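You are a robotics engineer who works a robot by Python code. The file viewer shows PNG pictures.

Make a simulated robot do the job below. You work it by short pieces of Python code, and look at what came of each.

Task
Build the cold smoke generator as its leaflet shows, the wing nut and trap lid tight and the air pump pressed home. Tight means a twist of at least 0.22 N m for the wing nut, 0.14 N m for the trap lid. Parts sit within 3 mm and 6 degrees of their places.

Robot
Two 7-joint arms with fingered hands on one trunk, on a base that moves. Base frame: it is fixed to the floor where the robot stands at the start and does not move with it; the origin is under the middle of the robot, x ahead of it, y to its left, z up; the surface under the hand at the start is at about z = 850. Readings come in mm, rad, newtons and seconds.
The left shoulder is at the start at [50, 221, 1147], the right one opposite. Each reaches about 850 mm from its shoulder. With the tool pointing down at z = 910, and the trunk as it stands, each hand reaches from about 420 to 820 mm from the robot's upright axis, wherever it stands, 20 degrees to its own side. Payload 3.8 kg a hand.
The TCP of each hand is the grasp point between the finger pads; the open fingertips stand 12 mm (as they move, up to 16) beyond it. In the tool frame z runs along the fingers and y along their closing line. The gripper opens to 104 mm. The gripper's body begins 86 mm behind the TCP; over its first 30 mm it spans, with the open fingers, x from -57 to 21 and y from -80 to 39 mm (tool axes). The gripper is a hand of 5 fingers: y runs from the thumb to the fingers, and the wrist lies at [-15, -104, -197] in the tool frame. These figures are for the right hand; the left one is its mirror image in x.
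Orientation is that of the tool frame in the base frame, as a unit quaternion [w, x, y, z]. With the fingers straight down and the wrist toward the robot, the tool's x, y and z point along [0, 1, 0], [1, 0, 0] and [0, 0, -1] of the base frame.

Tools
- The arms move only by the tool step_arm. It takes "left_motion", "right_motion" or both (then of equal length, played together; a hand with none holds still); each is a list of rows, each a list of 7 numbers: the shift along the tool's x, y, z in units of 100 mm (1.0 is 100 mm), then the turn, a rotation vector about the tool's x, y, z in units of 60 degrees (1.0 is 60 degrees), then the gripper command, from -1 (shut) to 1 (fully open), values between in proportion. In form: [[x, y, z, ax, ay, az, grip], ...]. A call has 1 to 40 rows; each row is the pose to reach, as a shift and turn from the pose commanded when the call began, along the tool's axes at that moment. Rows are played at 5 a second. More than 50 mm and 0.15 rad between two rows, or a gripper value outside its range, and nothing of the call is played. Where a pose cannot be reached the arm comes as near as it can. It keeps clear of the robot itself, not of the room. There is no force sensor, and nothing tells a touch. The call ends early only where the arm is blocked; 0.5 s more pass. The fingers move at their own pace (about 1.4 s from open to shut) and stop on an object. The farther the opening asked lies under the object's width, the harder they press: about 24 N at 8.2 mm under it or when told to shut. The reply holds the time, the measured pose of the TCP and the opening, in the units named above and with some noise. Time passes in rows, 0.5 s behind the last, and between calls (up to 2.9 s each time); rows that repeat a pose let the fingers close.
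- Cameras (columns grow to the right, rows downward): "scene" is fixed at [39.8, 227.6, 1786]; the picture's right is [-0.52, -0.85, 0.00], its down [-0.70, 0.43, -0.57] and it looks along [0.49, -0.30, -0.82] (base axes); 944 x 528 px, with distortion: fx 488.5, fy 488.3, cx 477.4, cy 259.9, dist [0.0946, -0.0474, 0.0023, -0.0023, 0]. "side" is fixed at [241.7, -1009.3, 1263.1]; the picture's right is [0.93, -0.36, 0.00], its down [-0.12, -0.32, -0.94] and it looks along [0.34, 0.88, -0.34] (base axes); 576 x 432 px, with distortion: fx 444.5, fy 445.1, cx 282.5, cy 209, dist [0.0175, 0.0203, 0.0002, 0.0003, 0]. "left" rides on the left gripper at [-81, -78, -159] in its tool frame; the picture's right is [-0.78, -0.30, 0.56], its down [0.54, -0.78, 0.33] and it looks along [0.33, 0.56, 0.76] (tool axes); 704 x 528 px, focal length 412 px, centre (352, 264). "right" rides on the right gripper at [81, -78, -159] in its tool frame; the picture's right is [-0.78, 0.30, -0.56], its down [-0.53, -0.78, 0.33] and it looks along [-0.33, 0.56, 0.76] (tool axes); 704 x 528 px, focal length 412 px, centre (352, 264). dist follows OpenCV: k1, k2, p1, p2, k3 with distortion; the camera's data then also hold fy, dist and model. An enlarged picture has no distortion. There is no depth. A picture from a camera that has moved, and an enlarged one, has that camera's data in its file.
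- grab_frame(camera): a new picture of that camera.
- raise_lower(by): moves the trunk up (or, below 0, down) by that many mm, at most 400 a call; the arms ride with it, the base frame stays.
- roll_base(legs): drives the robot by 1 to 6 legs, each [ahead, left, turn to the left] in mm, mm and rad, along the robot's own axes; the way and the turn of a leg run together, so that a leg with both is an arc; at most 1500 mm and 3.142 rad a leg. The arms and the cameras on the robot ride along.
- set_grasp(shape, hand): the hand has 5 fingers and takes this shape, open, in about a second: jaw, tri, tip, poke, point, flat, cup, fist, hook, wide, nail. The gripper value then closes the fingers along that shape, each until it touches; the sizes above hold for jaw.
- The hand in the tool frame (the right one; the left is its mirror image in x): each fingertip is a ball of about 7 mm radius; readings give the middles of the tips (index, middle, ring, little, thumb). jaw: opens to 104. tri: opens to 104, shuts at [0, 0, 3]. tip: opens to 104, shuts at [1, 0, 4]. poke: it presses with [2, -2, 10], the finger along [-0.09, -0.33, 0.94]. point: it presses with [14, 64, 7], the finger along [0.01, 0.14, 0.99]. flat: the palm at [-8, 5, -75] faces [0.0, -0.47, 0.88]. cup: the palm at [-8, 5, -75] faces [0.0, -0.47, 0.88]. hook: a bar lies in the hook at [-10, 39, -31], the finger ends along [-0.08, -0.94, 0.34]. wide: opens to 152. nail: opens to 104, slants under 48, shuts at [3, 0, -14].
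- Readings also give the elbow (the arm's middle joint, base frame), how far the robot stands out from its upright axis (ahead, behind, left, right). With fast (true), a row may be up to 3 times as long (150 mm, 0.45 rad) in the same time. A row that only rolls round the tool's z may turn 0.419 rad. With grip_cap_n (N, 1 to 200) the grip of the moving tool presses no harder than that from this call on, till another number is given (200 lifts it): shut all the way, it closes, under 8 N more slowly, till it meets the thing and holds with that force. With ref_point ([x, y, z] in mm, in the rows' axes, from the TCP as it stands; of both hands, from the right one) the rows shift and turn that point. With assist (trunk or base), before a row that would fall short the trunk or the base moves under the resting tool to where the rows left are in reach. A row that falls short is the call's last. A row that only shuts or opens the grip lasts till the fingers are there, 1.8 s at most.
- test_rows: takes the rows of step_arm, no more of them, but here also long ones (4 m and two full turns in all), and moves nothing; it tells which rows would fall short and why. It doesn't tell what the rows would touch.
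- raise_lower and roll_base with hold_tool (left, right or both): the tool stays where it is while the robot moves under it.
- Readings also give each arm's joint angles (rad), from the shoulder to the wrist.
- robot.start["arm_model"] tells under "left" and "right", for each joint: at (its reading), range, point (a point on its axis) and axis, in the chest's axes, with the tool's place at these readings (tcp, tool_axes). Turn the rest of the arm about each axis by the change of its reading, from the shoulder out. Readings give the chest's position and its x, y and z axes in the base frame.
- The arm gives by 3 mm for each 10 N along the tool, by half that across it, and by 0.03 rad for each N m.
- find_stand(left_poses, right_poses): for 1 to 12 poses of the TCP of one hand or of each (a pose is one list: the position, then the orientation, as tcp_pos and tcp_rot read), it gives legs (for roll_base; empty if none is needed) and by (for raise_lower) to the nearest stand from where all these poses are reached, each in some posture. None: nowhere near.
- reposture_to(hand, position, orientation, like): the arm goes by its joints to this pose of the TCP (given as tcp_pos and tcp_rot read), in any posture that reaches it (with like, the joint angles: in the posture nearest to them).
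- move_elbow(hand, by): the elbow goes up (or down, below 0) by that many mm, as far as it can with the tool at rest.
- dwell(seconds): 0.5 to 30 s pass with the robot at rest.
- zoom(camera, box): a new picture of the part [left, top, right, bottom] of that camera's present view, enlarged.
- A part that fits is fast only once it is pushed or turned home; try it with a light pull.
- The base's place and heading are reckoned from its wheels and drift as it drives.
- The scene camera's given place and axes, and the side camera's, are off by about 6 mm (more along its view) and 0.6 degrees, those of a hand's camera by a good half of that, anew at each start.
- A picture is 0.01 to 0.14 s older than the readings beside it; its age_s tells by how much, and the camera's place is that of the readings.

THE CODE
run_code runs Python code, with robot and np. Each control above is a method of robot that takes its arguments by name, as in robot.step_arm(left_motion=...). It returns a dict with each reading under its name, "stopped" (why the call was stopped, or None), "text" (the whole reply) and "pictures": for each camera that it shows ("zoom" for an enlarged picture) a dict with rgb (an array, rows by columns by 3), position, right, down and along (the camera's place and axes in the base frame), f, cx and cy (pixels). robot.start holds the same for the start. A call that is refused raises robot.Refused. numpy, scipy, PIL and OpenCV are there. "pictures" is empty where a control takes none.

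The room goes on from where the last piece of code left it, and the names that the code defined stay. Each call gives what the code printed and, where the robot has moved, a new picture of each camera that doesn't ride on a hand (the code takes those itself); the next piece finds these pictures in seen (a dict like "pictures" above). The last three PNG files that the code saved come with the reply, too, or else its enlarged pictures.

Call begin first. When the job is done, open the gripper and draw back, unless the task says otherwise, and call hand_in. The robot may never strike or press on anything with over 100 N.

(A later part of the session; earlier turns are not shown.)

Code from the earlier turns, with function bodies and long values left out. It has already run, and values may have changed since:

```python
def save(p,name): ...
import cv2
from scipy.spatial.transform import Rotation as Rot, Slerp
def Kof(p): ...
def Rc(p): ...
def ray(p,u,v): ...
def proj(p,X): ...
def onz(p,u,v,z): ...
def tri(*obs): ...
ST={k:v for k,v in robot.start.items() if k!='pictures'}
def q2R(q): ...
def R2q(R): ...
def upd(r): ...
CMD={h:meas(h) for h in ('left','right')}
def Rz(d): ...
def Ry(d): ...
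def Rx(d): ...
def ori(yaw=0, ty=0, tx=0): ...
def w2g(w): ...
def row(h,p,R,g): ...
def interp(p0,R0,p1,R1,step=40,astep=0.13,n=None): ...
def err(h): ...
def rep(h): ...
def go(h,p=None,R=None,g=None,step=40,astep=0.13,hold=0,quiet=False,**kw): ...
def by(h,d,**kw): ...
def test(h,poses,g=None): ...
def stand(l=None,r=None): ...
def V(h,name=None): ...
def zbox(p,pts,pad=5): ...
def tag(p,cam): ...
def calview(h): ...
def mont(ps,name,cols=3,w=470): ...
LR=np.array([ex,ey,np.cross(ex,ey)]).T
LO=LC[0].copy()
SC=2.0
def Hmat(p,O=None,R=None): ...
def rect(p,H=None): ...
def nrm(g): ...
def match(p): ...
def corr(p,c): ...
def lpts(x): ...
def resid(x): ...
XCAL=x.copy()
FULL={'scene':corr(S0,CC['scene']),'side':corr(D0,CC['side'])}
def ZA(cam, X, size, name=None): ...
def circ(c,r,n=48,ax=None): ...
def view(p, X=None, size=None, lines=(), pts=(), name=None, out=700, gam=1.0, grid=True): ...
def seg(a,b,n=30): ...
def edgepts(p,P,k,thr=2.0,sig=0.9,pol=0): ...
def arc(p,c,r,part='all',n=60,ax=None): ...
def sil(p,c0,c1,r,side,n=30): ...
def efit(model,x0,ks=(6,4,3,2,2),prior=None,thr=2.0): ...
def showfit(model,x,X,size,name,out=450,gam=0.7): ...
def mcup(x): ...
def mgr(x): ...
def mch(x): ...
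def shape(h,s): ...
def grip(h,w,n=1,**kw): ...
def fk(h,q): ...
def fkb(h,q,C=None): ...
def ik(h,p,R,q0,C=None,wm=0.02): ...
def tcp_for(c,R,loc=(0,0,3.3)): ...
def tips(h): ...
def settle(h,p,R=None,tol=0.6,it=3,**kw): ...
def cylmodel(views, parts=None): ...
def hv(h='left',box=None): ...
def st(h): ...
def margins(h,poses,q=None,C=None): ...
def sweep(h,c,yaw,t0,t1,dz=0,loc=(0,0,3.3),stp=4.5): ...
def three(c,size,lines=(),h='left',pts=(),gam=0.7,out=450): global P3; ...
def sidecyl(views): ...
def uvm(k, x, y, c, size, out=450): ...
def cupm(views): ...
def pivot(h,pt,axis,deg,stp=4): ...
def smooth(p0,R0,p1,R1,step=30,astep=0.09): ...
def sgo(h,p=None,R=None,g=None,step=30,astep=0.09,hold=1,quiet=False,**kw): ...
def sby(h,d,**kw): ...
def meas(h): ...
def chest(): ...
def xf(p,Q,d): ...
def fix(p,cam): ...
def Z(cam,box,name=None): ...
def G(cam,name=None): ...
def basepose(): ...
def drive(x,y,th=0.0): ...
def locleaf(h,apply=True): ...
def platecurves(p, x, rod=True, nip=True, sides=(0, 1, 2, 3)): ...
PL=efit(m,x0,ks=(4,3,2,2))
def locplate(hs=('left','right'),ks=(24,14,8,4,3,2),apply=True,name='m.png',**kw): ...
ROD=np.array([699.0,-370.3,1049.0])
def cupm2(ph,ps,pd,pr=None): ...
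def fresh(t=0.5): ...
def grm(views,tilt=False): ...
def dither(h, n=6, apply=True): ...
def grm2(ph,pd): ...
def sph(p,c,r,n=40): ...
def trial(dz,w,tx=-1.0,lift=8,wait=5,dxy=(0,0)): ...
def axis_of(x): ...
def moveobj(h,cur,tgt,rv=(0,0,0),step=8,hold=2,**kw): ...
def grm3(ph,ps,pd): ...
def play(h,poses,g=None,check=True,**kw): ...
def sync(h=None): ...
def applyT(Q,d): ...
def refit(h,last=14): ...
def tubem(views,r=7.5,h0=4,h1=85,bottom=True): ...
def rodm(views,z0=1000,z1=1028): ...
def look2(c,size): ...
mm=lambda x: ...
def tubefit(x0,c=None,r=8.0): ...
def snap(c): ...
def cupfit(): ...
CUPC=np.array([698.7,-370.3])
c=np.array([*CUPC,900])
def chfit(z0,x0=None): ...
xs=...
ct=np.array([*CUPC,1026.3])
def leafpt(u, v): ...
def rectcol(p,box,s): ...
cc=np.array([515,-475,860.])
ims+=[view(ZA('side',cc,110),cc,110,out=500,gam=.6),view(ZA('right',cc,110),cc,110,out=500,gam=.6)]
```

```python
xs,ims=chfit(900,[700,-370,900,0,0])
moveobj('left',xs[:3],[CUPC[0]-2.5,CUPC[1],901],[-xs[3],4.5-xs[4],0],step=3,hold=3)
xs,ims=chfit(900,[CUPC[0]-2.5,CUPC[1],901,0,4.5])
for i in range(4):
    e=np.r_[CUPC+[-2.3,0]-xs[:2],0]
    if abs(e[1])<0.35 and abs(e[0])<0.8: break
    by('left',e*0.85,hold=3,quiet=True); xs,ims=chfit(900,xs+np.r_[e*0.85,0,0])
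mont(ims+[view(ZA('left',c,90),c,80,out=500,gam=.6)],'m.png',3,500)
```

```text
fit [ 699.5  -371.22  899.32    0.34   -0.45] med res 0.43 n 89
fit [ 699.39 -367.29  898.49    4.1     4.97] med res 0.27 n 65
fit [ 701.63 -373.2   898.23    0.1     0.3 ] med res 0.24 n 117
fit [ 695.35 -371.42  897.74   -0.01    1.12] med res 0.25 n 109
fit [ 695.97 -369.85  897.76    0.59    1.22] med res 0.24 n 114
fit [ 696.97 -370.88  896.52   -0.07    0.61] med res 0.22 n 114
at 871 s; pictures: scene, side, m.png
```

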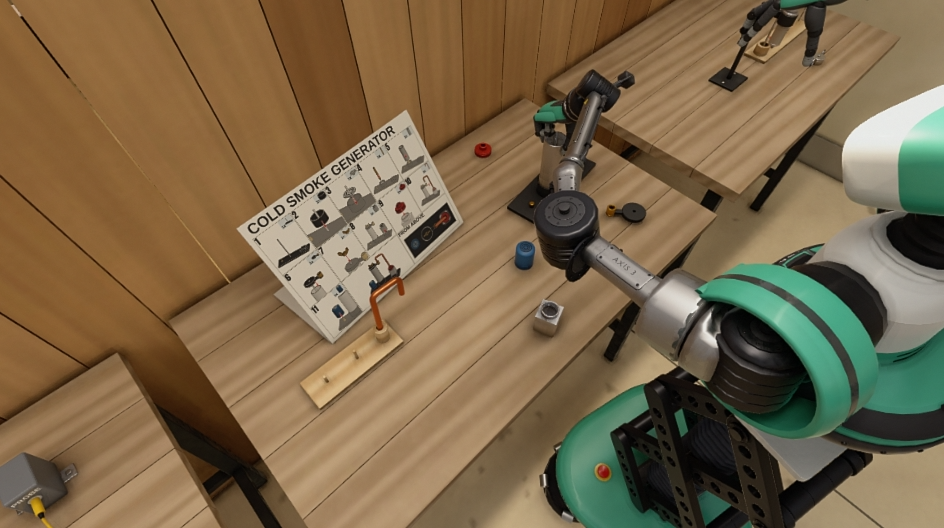

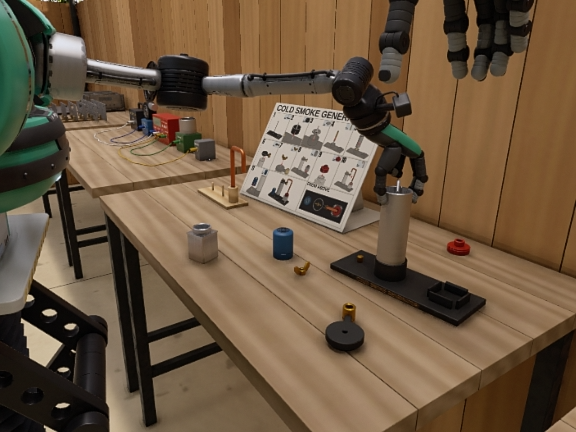

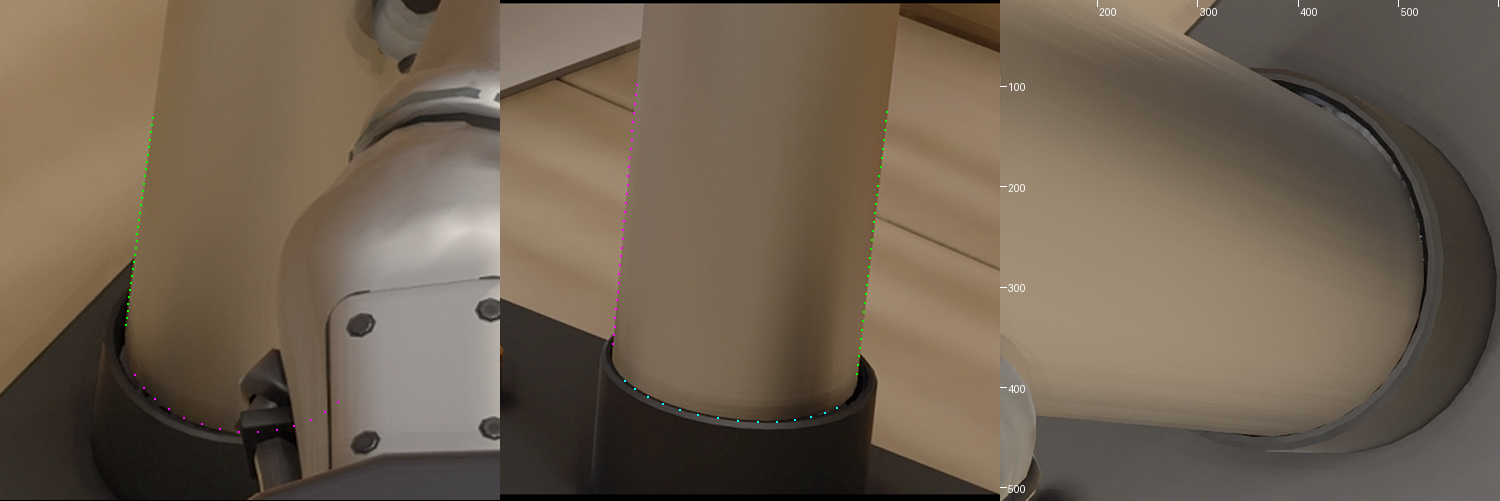

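```python
by('left',[1.7,0.6,3],step=1.5,hold=4,quiet=True)
xs=np.array([698.7,-370.3,899,0,0.5])
def cupfit():
    c=np.array([*CUPC,885.]); vs=look2(c,110)
    def m(x):
        c0=np.array([x[0],x[1],868]);c1=np.array([x[0],x[1],893]); ps,pd=vs
        return [(pd,sil(pd,c0,c1,x[2],s,20)) for s in(1,-1)]+[(ps,sil(ps,c0,c1,x[2],-1,20))]
    return efit(m,[*CUPC,29.8],ks=(4,3,2))
xc=cupfit(); CUPC=xc[:2]
for i in range(8):
    xs,ims=chfit(900,xs); e=np.r_[CUPC-xs[:2],max(0,898.3-xs[2])]
    if np.linalg.norm(e[:2])<0.45 and i>0: break
    by('left',e*0.7,hold=4,quiet=True); xs[:3]+=e*0.7
dz=xs[2]-897+2.5
play('left',interp(*CMD['left'],CMD['left'][0]-[0,0,dz],CMD['left'][1],step=1.0)+[(CMD['left'][0]-[0,0,dz],CMD['left'][1])],check=False); rep('left')
c=np.array([*CUPC,900]); ct=np.array([*CUPC,1028.5])
mont([view(ZA('side',c,90),c,90,out=500,gam=.7),view(ZA('side',ct,90),ct,90,[circ(ct,26.2)],out=500,gam=.7),view(ZA('left',c,90),c,80,out=500,gam=.6)],'m.png',3,500)
```

```text
fit [ 698.22 -370.49   30.  ] med res 0.19 n 58
fit [ 696.66 -370.25  899.53    0.11    1.21] med res 0.27 n 111
fit [ 698.35 -370.02  899.24    0.15    1.34] med res 0.25 n 113
fit [ 698.39 -369.98  899.42    0.08    1.17] med res 0.21 n 113
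fit [ 698.17 -368.89  899.03    0.7     1.4 ] med res 0.26 n 113
fit [ 698.16 -368.89  899.02    0.66    1.38] med res 0.26 n 111
fit [ 696.54 -370.28  898.39    1.18    2.  ] med res 0.27 n 113
fit [ 699.09 -371.61  897.28    0.36    1.66] med res 0.26 n 116
fit [ 698.03 -372.24  899.43    0.03    2.05] med res 0.26 n 115
left pos [ 703.22 -371.87 1016.  ] err [-0.09 -0.67 -0.32] [ 0.06  0.12 -0.01] w 46.5 t 901.4
at 903 s; pictures: scene, side, m.png
```

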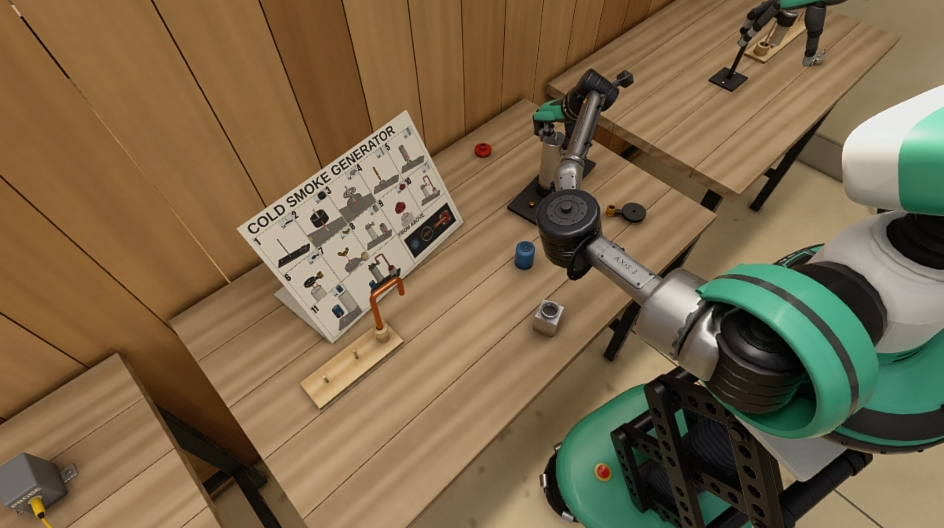

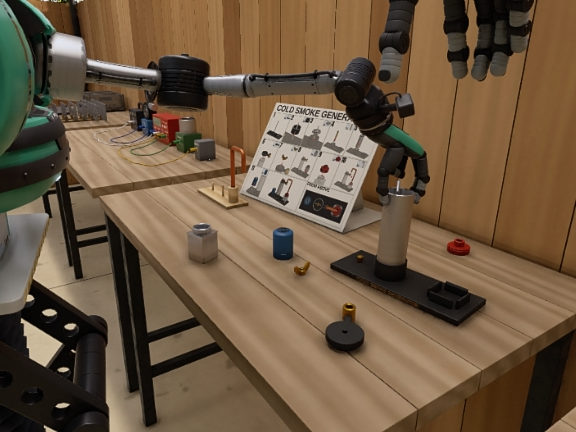

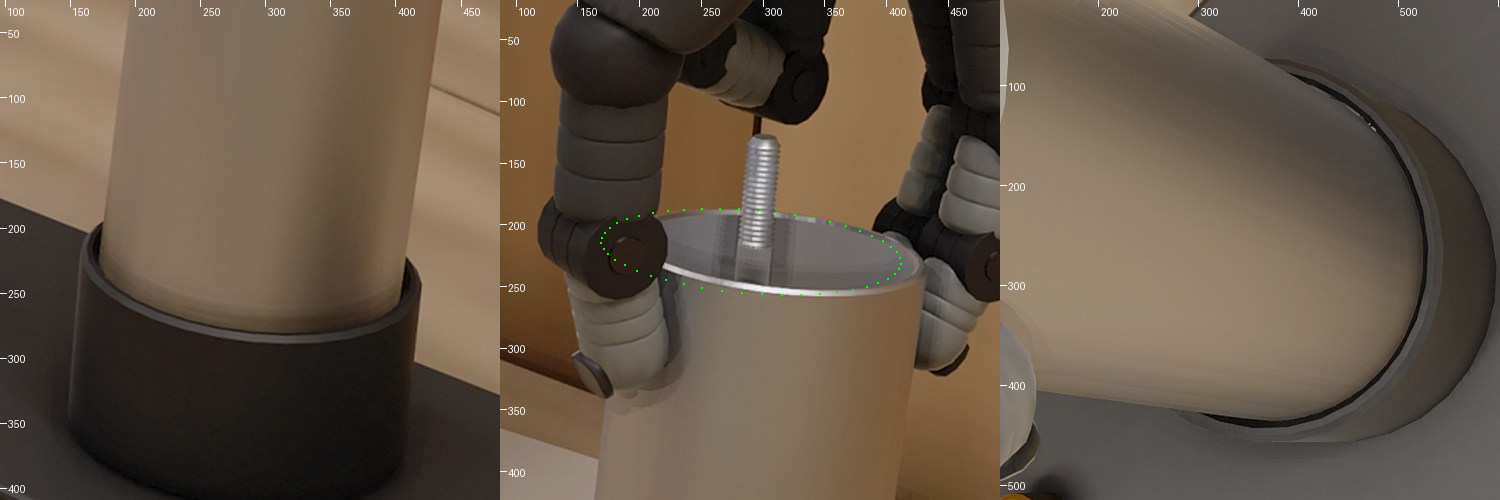

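```python
by('left',[-2,0.5,-3],step=1.2,quiet=True)
by('left',[-2,0.5,-6.5],step=1.2,hold=1); st('left')
ct=np.array([*CUPC,1019.5])
ims=[view(ZA('side',ct,90),ct,90,[circ(ct,26.2)],out=500,gam=.7)]
grip('left',56,n=2); grip('left',80,n=1)
sby('left',[0,0,110],step=25)
ims+=[view(ZA('side',ct,90),ct,90,[circ(ct,26.2)],out=500,gam=.7),view(ZA('left',ct,90),ct,90,[circ(ct,26.2)],out=500,gam=.7)]
mont(ims,'m.png',3,500)
```

```text
left pos [ 697.81 -369.9  1008.4 ] err [-1.5   0.3   1.58] [0.15 0.04 0.08] w 46.7 t 908.3
left t 908.3 w 46.7 [ -8.1  30.9   3.7   8.9  30.8   4.4   0.3 -30.8   2.7] ring z -61.8
left w 55.8 [[-9.4, 34.8, 4.5], [9.1, 34.5, 4.4], [25.3, -7.4, -56.0], [35.9, -8.1, -62.1], [-0.3, -36.0, 3.3]]
left w 80.8 [[-9.0, 46.8, 3.0], [8.6, 47.3, 4.4], [25.3, -7.4, -56.0], [35.9, -8.1, -62.1], [0.2, -47.8, 2.9]]
left pos [ 698.61 -370.19 1116.7 ] err [-0.7   0.01 -0.12] [ 0.06  0.12 -0.01] w 80.9 t 913.9
at 915 s; pictures: scene, side, m.png
```

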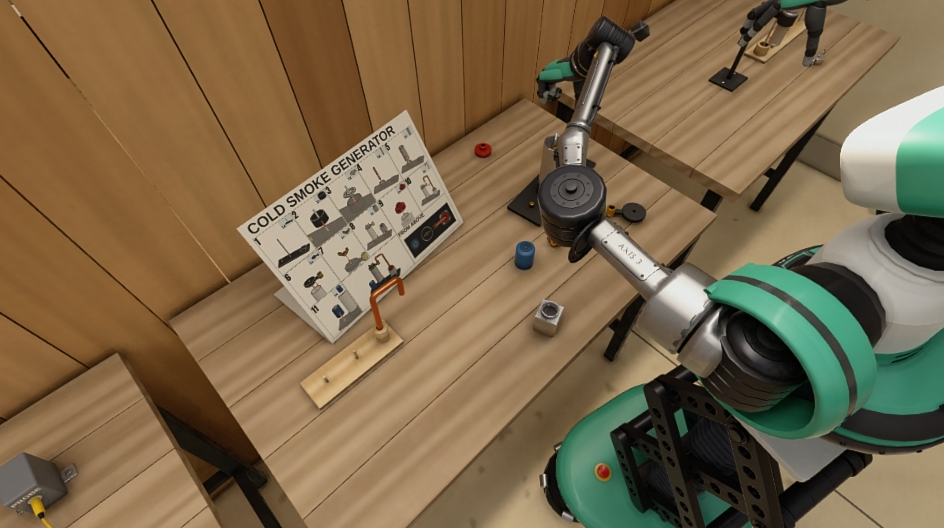

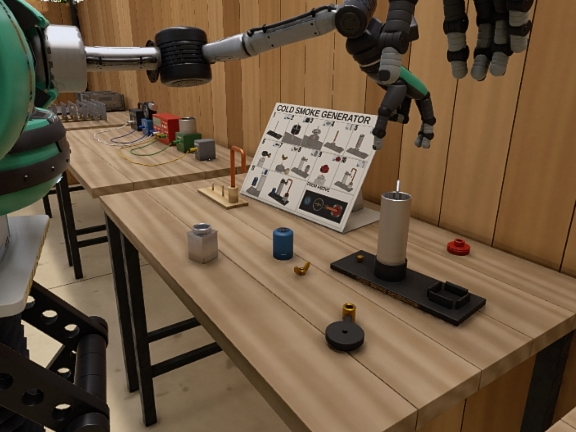

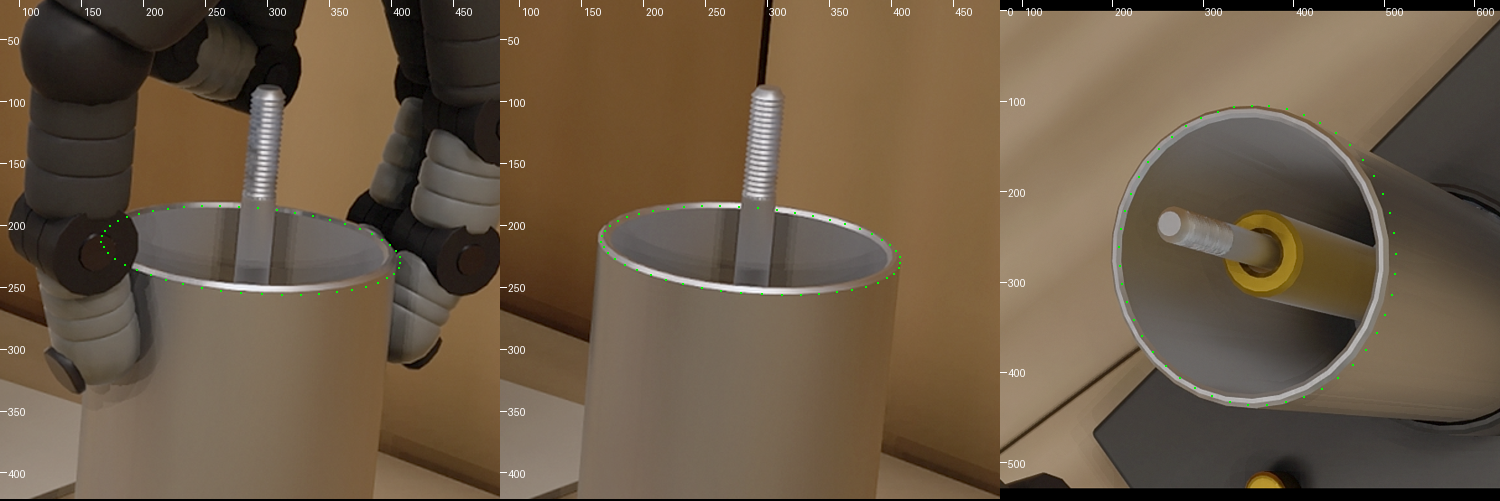

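```python
sgo('left',[520,-150,1150],ori(0),step=40)
cc=np.array([505,-500,865.])
vs=[ZA('scene',cc,130),ZA('side',cc,130),ZA('right',cc,130)]
P3=vs; ims=[view(p,cc,130,out=500,gam=.6) for p in vs]
hc=np.array([*ROD[:2],864])+Rz(PL[2])@[120,0,10]
vh=[ZA('scene',hc,100),ZA('side',hc,100),ZA('right',hc,100)]
mont(ims+[view(p,hc,100,out=500,gam=.5) for p in vh],'m.png',3,500)
```

```text
left pos [ 518.22 -150.49 1149.7 ] err [-1.78 -0.49 -0.3 ] [ 0.24 -0.08 -0.12] w 80.9 t 920.3
at 924 s; pictures: scene, side, m.png
```

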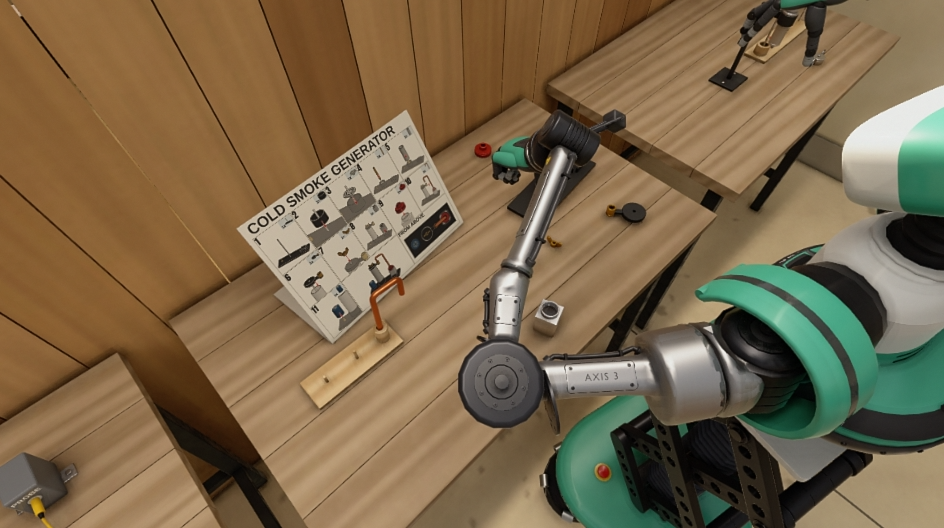

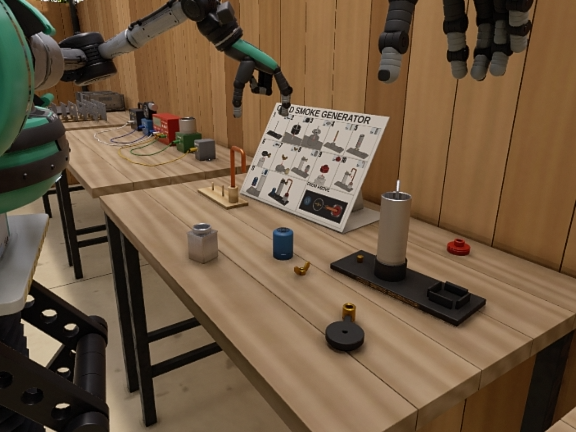

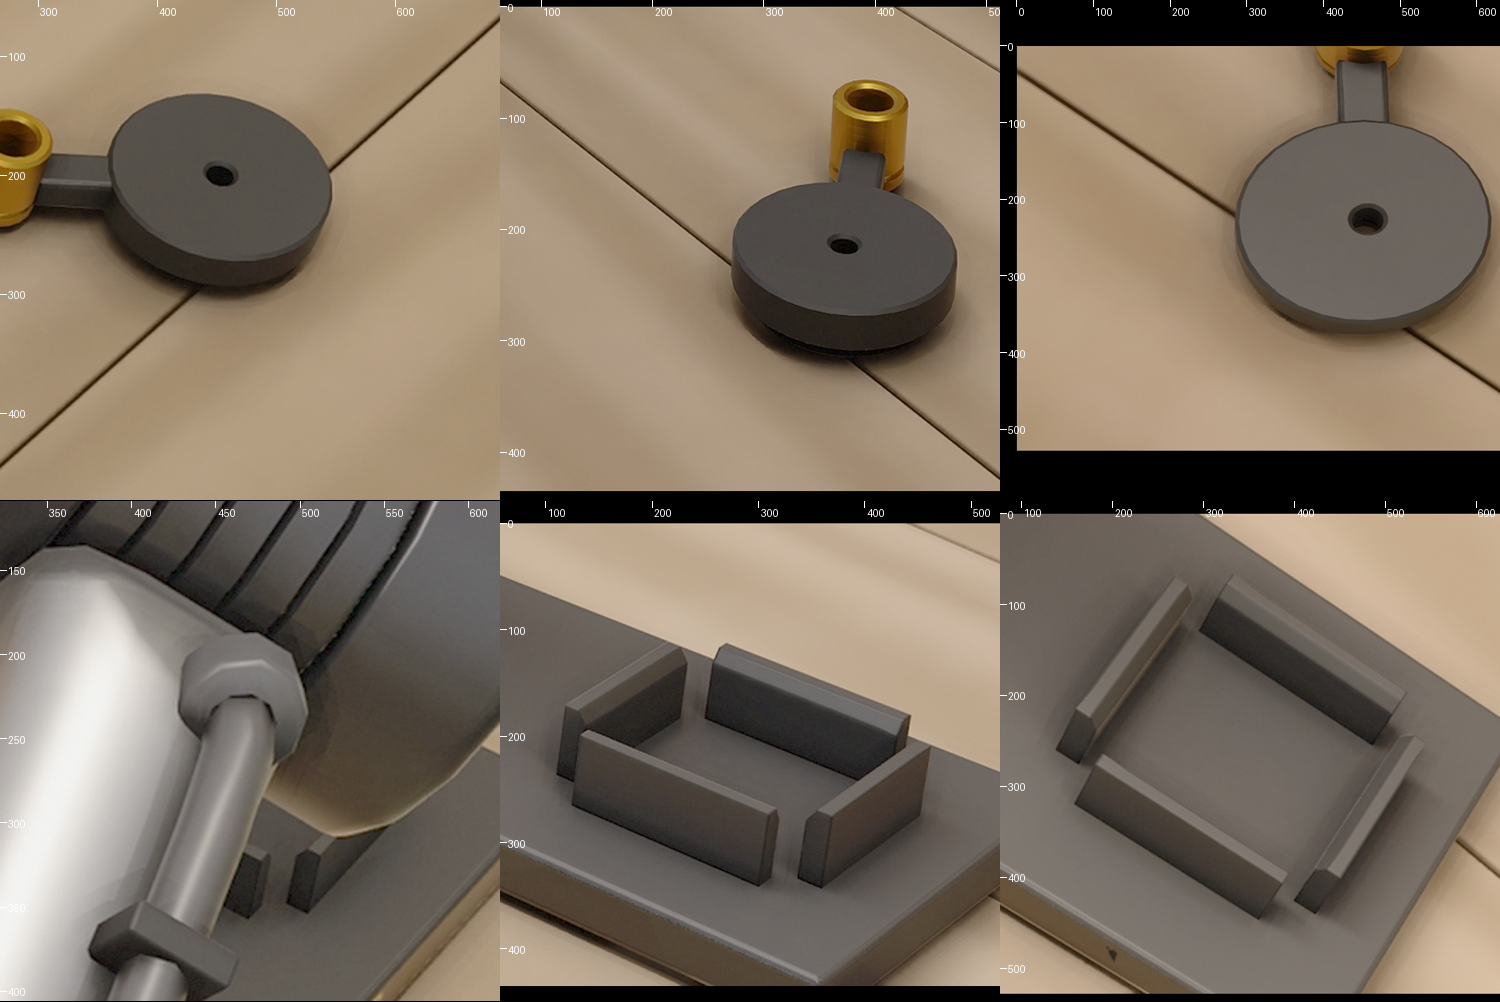

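```python
t1=tri(uvm(0,220,174,cc,130,500),uvm(1,344,243,cc,130,500)); t2=tri(uvm(0,10,137,cc,130,500),uvm(1,370,98,cc,130,500)); print(t1,t2)
cc=np.array([525,-475,865.]); vs=[ZA('scene',cc,120),ZA('side',cc,130)]
def capm0(x):
    c=np.array(x[:3]); s=np.array(x[5:8]); o=[]
    for p in vs:
        o+=[(p,arc(p,c-[0,0,0.5],x[3],'back' if p is vs[0] else (95,160),n=30)),(p,arc(p,c-[0,0,x[4]],x[3],(-50,75),n=30)),(p,arc(p,c,4.5,'all',n=20)),(p,arc(p,s-[0,0,0.7],x[8],'back',n=20)),(p,arc(p,s,x[9],'all',n=20))]
    return o
xcap=efit(capm0,[*t1[0],28,12,*t2[0],11,7.5],ks=(6,4,3,2)); showfit(capm0,xcap,cc,120,'m.png',out=600)
d=xcap[5:7]-xcap[:2]; CAPAZ=np.degrees(np.arctan2(d[1],d[0])); print(np.linalg.norm(d),CAPAZ)
CAP=xcap[:3].copy()
print(margins('left',[([*CAP[:2],1100],ori(CAPAZ)),([*CAP[:2],950],ori(CAPAZ)),([*CAP[:2],866],ori(CAPAZ)),([600,-430,1100],ori(-15)),([705,-386,1100],ori(-68)),([705,-386,1030],ori(-68))]))
print(margins('right',[([*CAP[:2],1100],ori(CAPAZ)),([*CAP[:2],950],ori(CAPAZ)),([*CAP[:2],866],ori(CAPAZ)),([600,-430,1100],ori(-15)),([705,-386,1100],ori(-68)),([705,-386,1030],ori(-68))]))
```

```text
(array([ 527.72, -508.77,  867.37]), array([0.09, 0.09])) (array([ 560.29, -462.53,  876.88]), array([0.03, 0.03]))
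fit [ 527.71 -508.97  867.46   28.63   11.42  559.96 -463.03  876.59   10.74    6.38] med res 0.25 n 235
56.132067534762065 54.926240321618984
[(0, 0.1), (0, 0.1), (0, 0.06), (0, 0.68), (0, 0.51), (0, 0.51)]
[(0, 0.33), (0, 0.12), (3, 0.0), (30, 0.0), (178, 0.0), (187, 0.0)]
at 926 s; pictures: m.png
```

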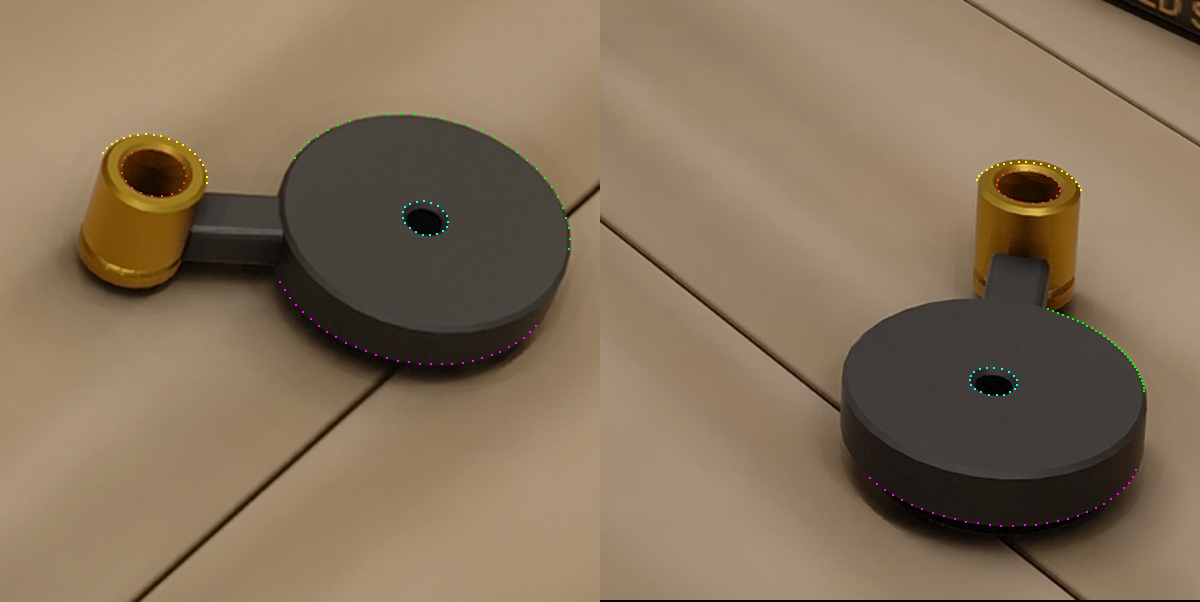

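```python
ua=Rz(CAPAZ)[:,0]; GC=CAP+ua*((56.1+15.8)-(28.6+7.3))/2; GC[2]=862.3; print(GC)
Rg=ori(CAPAZ,0,-0.6)
print(test('left',[(np.array([*GC[:2],1100]),Rg),(np.array([*GC[:2],950]),Rg),(np.array([*GC[:2],866]),Rg)]).split('\n')[0])
print(ik('left',np.array([*GC[:2],866]),Rg,ST['left_joint angles']))
S=FULL['scene']
print('base pod',[onz(S,*uv,120) for uv in[(545,470),(565,425),(620,390)]],'legs',onz(S,610,358,0),onz(S,757,208,0))
print(basepose(),ST['stands out'],ST['trunk travel left (down, up)'])
p=G('right','r.png')
```

```text
[ 538.05 -494.24  862.3 ]
every row is in reach
(array([ 1.18, -0.3 , -1.62,  0.88,  0.66, -1.76,  2.18]), np.float64(0.03424958627892958), np.float64(0.09656931855977158))
base pod [array([ 243.65, -139.03,  120.  ]), array([ 322.69, -277.11,  120.  ]), array([ 322.61, -513.77,  120.  ])] legs [ 460.31 -617.81    0.  ] [  709.91 -1702.64    -0.  ]
(np.float64(63.1073322056812), np.float64(-390.46388754059336), np.float64(0.011988699645450853)) [531.0, 349.0, 560.0, 570.0] [-324.0, 132.0]
at 929 s; pictures: scene, side, r.png
```

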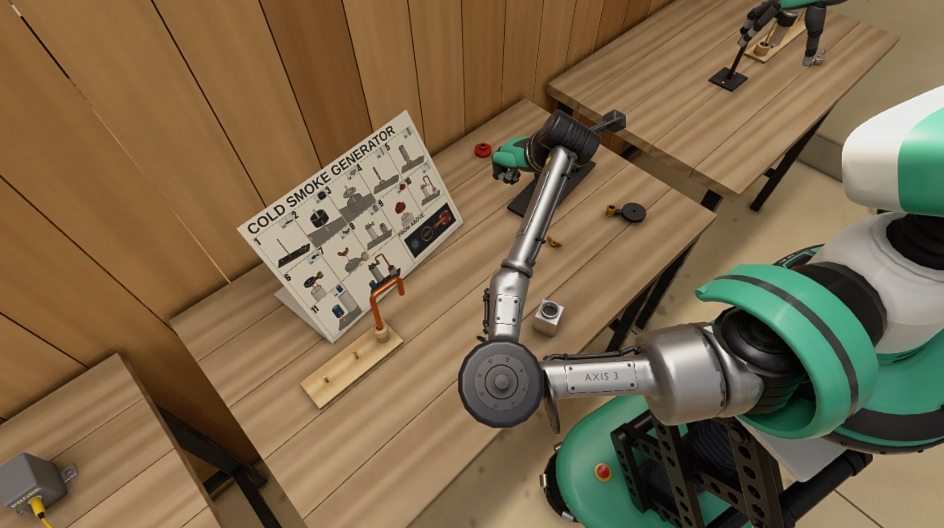

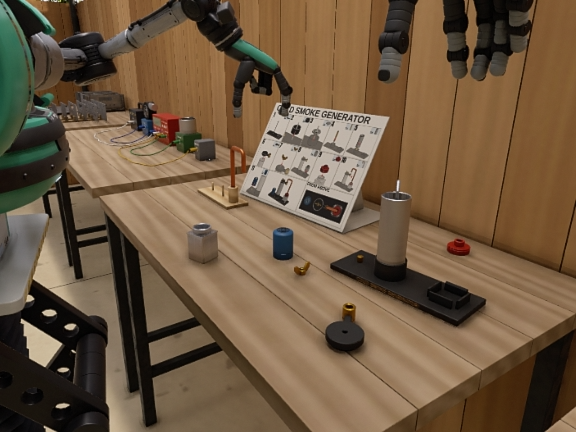

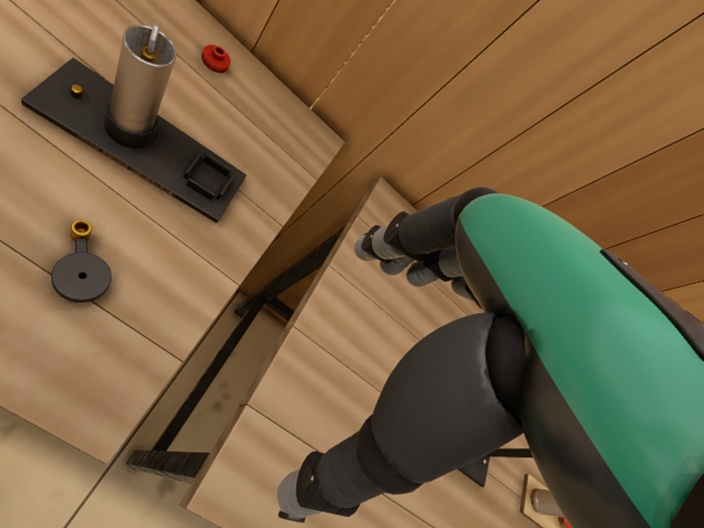

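```python
sync('right'); print(margins('right',[([490,-730,1370],ori(20))]))
sgo('right',[490,-730,1370],ori(20),step=40)
sgo('left',[540,-400,1090],ori(35),step=40,g=1.0)
sgo('left',[*GC[:2],1000],Rg,step=30)
sgo('left',tcp_for(GC+[0,0,45],Rg,(0,0,3.3)),step=25); refit('left',8); print(ST['left_elbow'],ST['left_joint angles'],ST['left_fingertips'])
def caplines(c,az): u=Rz(az)[:,0]; return [circ(c,28.6),circ(c+u*56.1+[0,0,9.1],10.8),circ(c,4.5)]
mont(three(GC+[0,0,15],150,caplines(CAP,CAPAZ),pts=list(tips('left')[[0,1,4]]),out=500),'m.png',3,500)
```

```text
[(0, 0.55)]
right pos [ 488.41 -730.15 1369.3 ] err [-1.59 -0.15 -0.7 ] [ 0.16  0.03 -0.02] w 96.5 t 932.7
left pos [ 538.36 -400.69 1088.4 ] err [-1.64 -0.69 -1.6 ] [ 0.15  0.05 -0.15] w 97.5 t 936.3
left pos [ 538.24 -495.39  999.7 ] err [ 0.19 -1.16 -0.3 ] [0.2  0.25 0.3 ] w 97.5 t 938.7
left pos [ 538.12 -492.9   909.9 ] err [ 0.09  1.37 -0.7 ] [0.2  0.25 0.3 ] w 97.5 t 940.8
refit left 8 [-0.2   0.3  -0.48  0.15  0.08  0.14]
[348.4, -271.1, 1173.4] [1.353, -0.271, -1.705, 0.991, 0.88, -1.803, 2.239] [[-8.7, 57.6, 3.9], [9.5, 59.8, 4.1], [25.3, -7.4, -56.0], [35.9, -8.1, -62.1], [0.5, -58.6, 2.2]]
at 943 s; pictures: scene, side, m.png
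```

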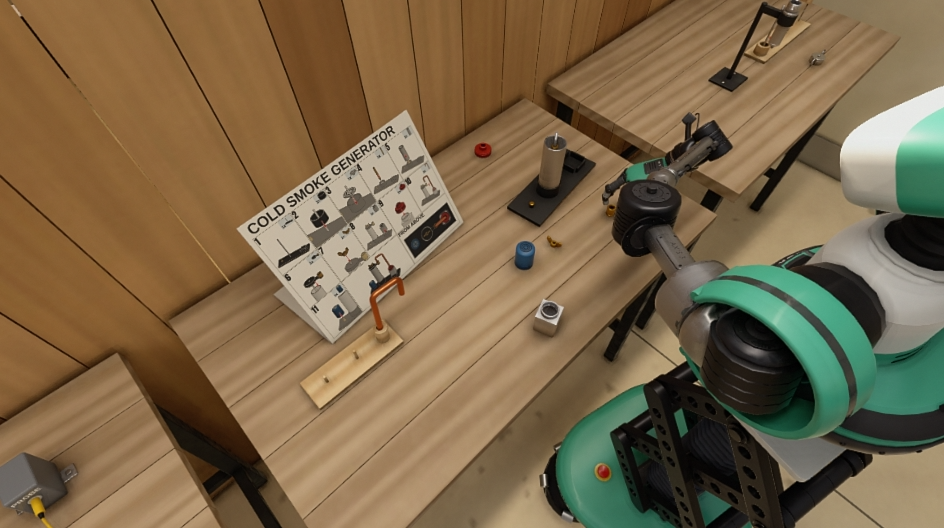

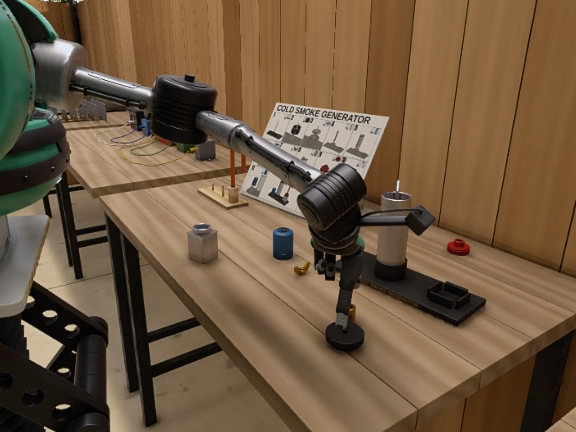

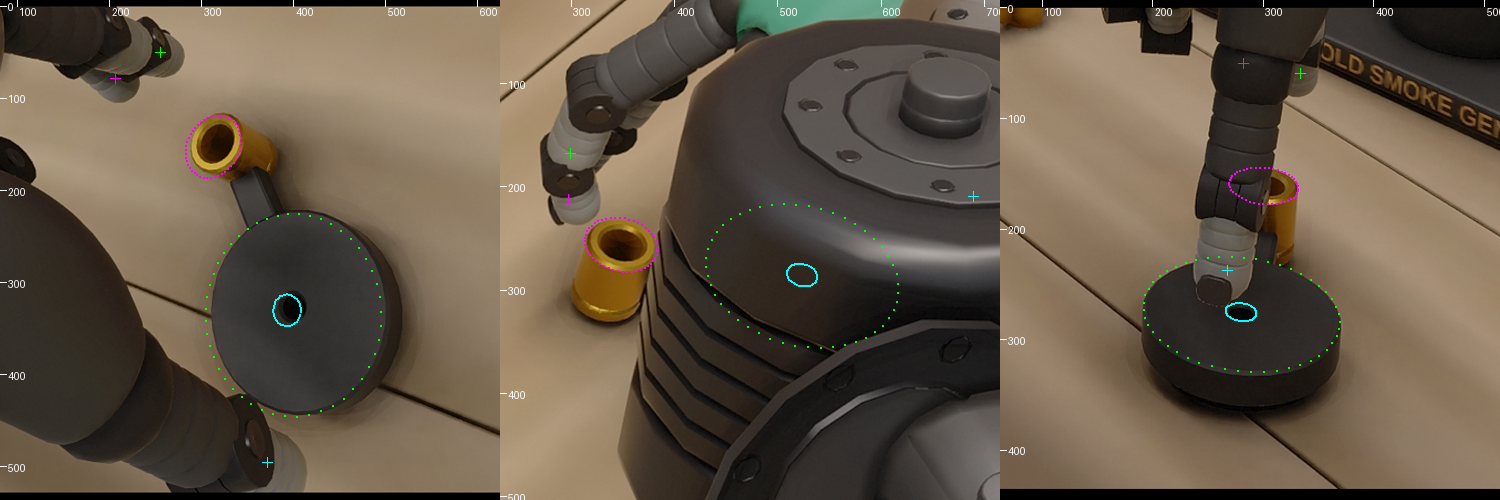

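```python
def capm(views,tilt=True):
    # x: centre of top face (3), tilt x,y, azimuth
    def m(x):
        A=Rot.from_rotvec(np.radians([x[3],x[4],0])).as_matrix()@Rz(x[5]); c=np.array(x[:3]); n=A[:,2]; s=c+A[:,0]*56.1+n*9.1; o=[]
        for p in views:
            o+=[(p,arc(p,c-n*0.5,28.6,'back',ax=A,n=30)),(p,arc(p,c-n*11.4,28.6,(-65,65),ax=A,n=24)),(p,arc(p,c,4.5,'all',ax=A,n=16)),(p,arc(p,s-n*0.7,10.75,'back',ax=A,n=16)),(p,arc(p,s,6.4,'all',ax=A,n=16))]
        return o
    return m
m=capm(P3[:1]); x=efit(m,[*CAP,0,0,CAPAZ],ks=(10,7,4,3,2),prior=[9,9,.003,.003,.003,2]); i1=showfit(m,x,GC,130,None)
ua=Rz(x[5])[:,0]; GC=x[:3]+ua*18.0; GC[2]=862.3; Rg=ori(x[5],0,-0.6)
sgo('left',tcp_for(GC,Rg,(0,0,3.3)),Rg,step=10,hold=2)
def hv2(): return Z('left',[230,215,500,490])
i2=[hv2()]
grip('left',97,n=1); grip('left',87,n=3); i2.append(hv2())
by('left',[0,0,8],step=3,hold=1,quiet=True); st('left'); i2.append(hv2())
fresh(8); st('left'); i2.append(hv2())
mont(i1+i2+[view(ZA('side',GC,130),GC,130,out=450,gam=.6)],'m.png',3,500)
```

```text
fit [ 529.52 -509.73  867.46    0.     -0.     54.96] med res 0.42 n 106
left pos [ 540.33 -494.88  865.5 ] err [ 0.5   0.13 -0.1 ] [-0.01 -0.05  0.3 ] w 98.5 t 947.0
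left w 95.0 [[-9.5, 56.5, 3.6], [8.7, 55.7, 3.9], [25.3, -7.4, -56.0], [35.9, -8.1, -62.1], [-0.1, -56.9, 1.8]]
left w 89.7 [[-8.2, 50.0, 4.7], [8.2, 51.6, 4.2], [24.5, -5.7, -64.6], [35.9, -6.1, -70.2], [-0.2, -52.5, 3.6]]
left t 952.0 w 89.0 [ -8.9  50.8   4.5   9.2  52.3   4.   -0.2 -52.5   3.6] ring z -64.0
left t 960.6 w 88.0 [ -9.   48.4   4.    9.2  52.3   4.   -0.5 -49.1   3.6] ring z -62.3
at 962 s; pictures: scene, side, m.png
```

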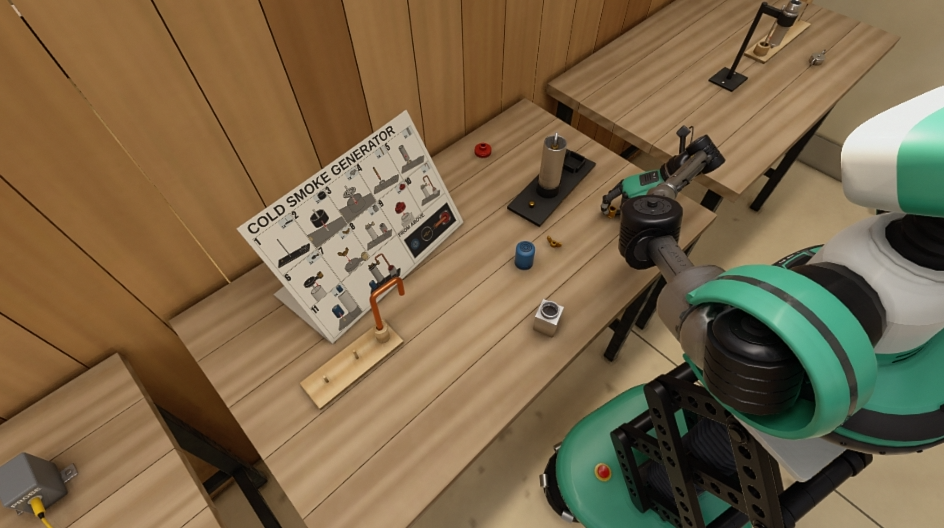

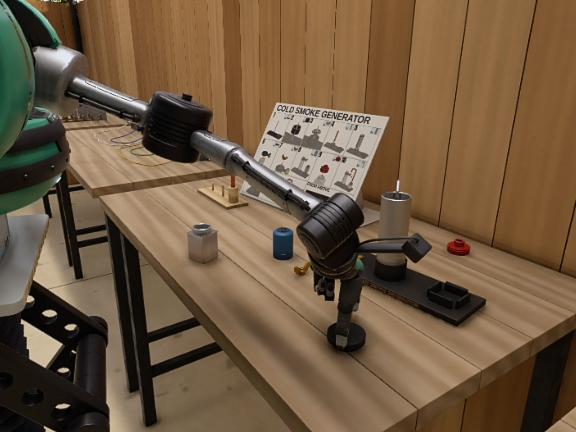

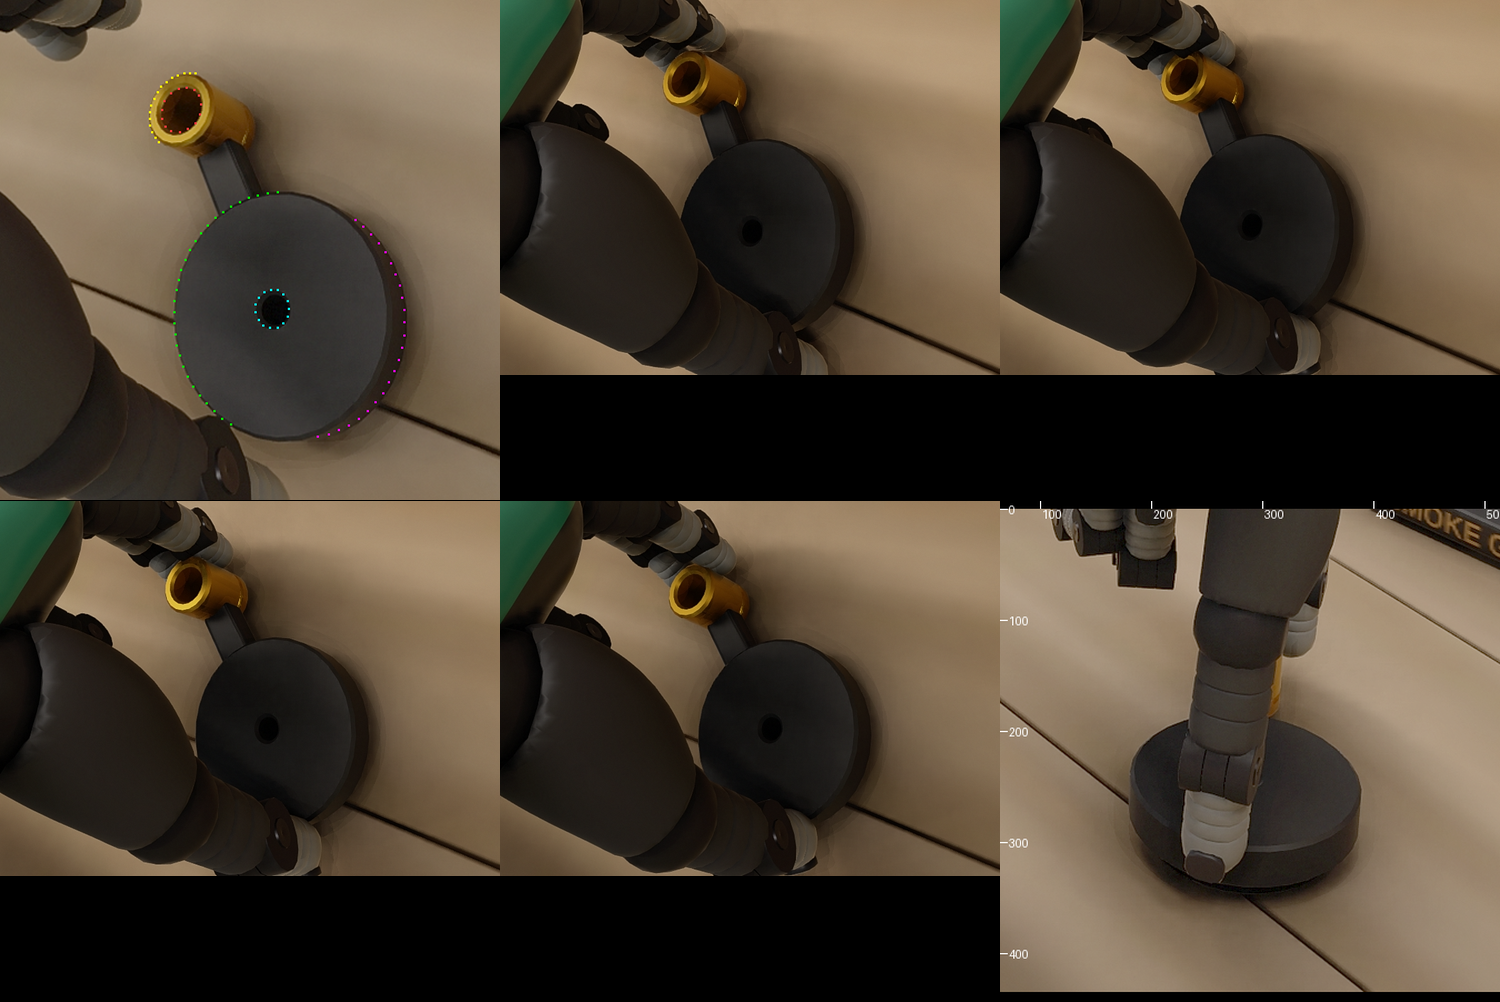

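```python
by('left',[0,0,-6],step=2,hold=1,quiet=True); grip('left',104,n=2)
by('left',[0,0,20],step=8,hold=2,quiet=True)
ph=ZA('left',GC,150); m=capm([ph]); x=efit(m,x,ks=(14,10,7,4,3,2),prior=[9,9,.003,.003,.003,4]); i1=showfit(m,x,GC,130,None)
ua=Rz(x[5])[:,0]; GC=x[:3]+ua*17.5; GC[2]=860.6; Rg=ori(x[5],0,-1.5)
sgo('left',tcp_for(GC,Rg,(0,0,3.3)),Rg,step=8,hold=2)
i2=[hv2()]
grip('left',97,n=1); grip('left',83,n=3); i2.append(hv2()); print(tips('left')[[0,1,4]])
by('left',[0,0,8],step=2,hold=1,quiet=True); st('left'); i2.append(hv2())
fresh(8); st('left'); i2.append(hv2())
mont(i1+i2+[view(ZA('side',GC,130),GC,130,out=450,gam=.6)],'m.png',3,500)
```

```text
left w 103.2 [[-8.7, 59.0, 2.4], [7.9, 59.0, 3.4], [24.2, -6.6, -55.2], [36.0, -8.5, -62.1], [1.1, -59.8, 2.0]]
fit [ 531.87 -511.46  867.46    0.     -0.     61.92] med res 0.46 n 103
left pos [ 540.94 -495.88  864.1 ] err [0.88 0.21 0.2 ] [ 0.07  0.13 -0.13] w 103.2 t 972.4
left w 96.7 [[-9.1, 55.9, 3.3], [7.9, 56.3, 4.5], [24.8, -6.8, -55.6], [35.9, -8.1, -60.9], [-0.8, -57.2, 2.2]]
left w 89.3 [[-11.3, 47.3, 4.3], [10.9, 51.8, 4.0], [24.0, -6.4, -60.2], [36.1, -7.2, -65.8], [-1.2, -48.1, 4.2]]
[[ 572.99 -459.84  861.6 ]
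 [ 555.55 -445.4   862.09]
 [ 519.02 -539.11  859.05]]
left t 977.4 w 89.8 [-10.4  48.2   4.5   9.7  53.    3.7   0.5 -48.4   3.8] ring z -65.2
left t 986.0 w 90.6 [ -9.2  48.9   4.2   8.7  52.8   4.5   0.9 -47.9   4.1] ring z -65.2
at 987 s; pictures: scene, side, m.png
```

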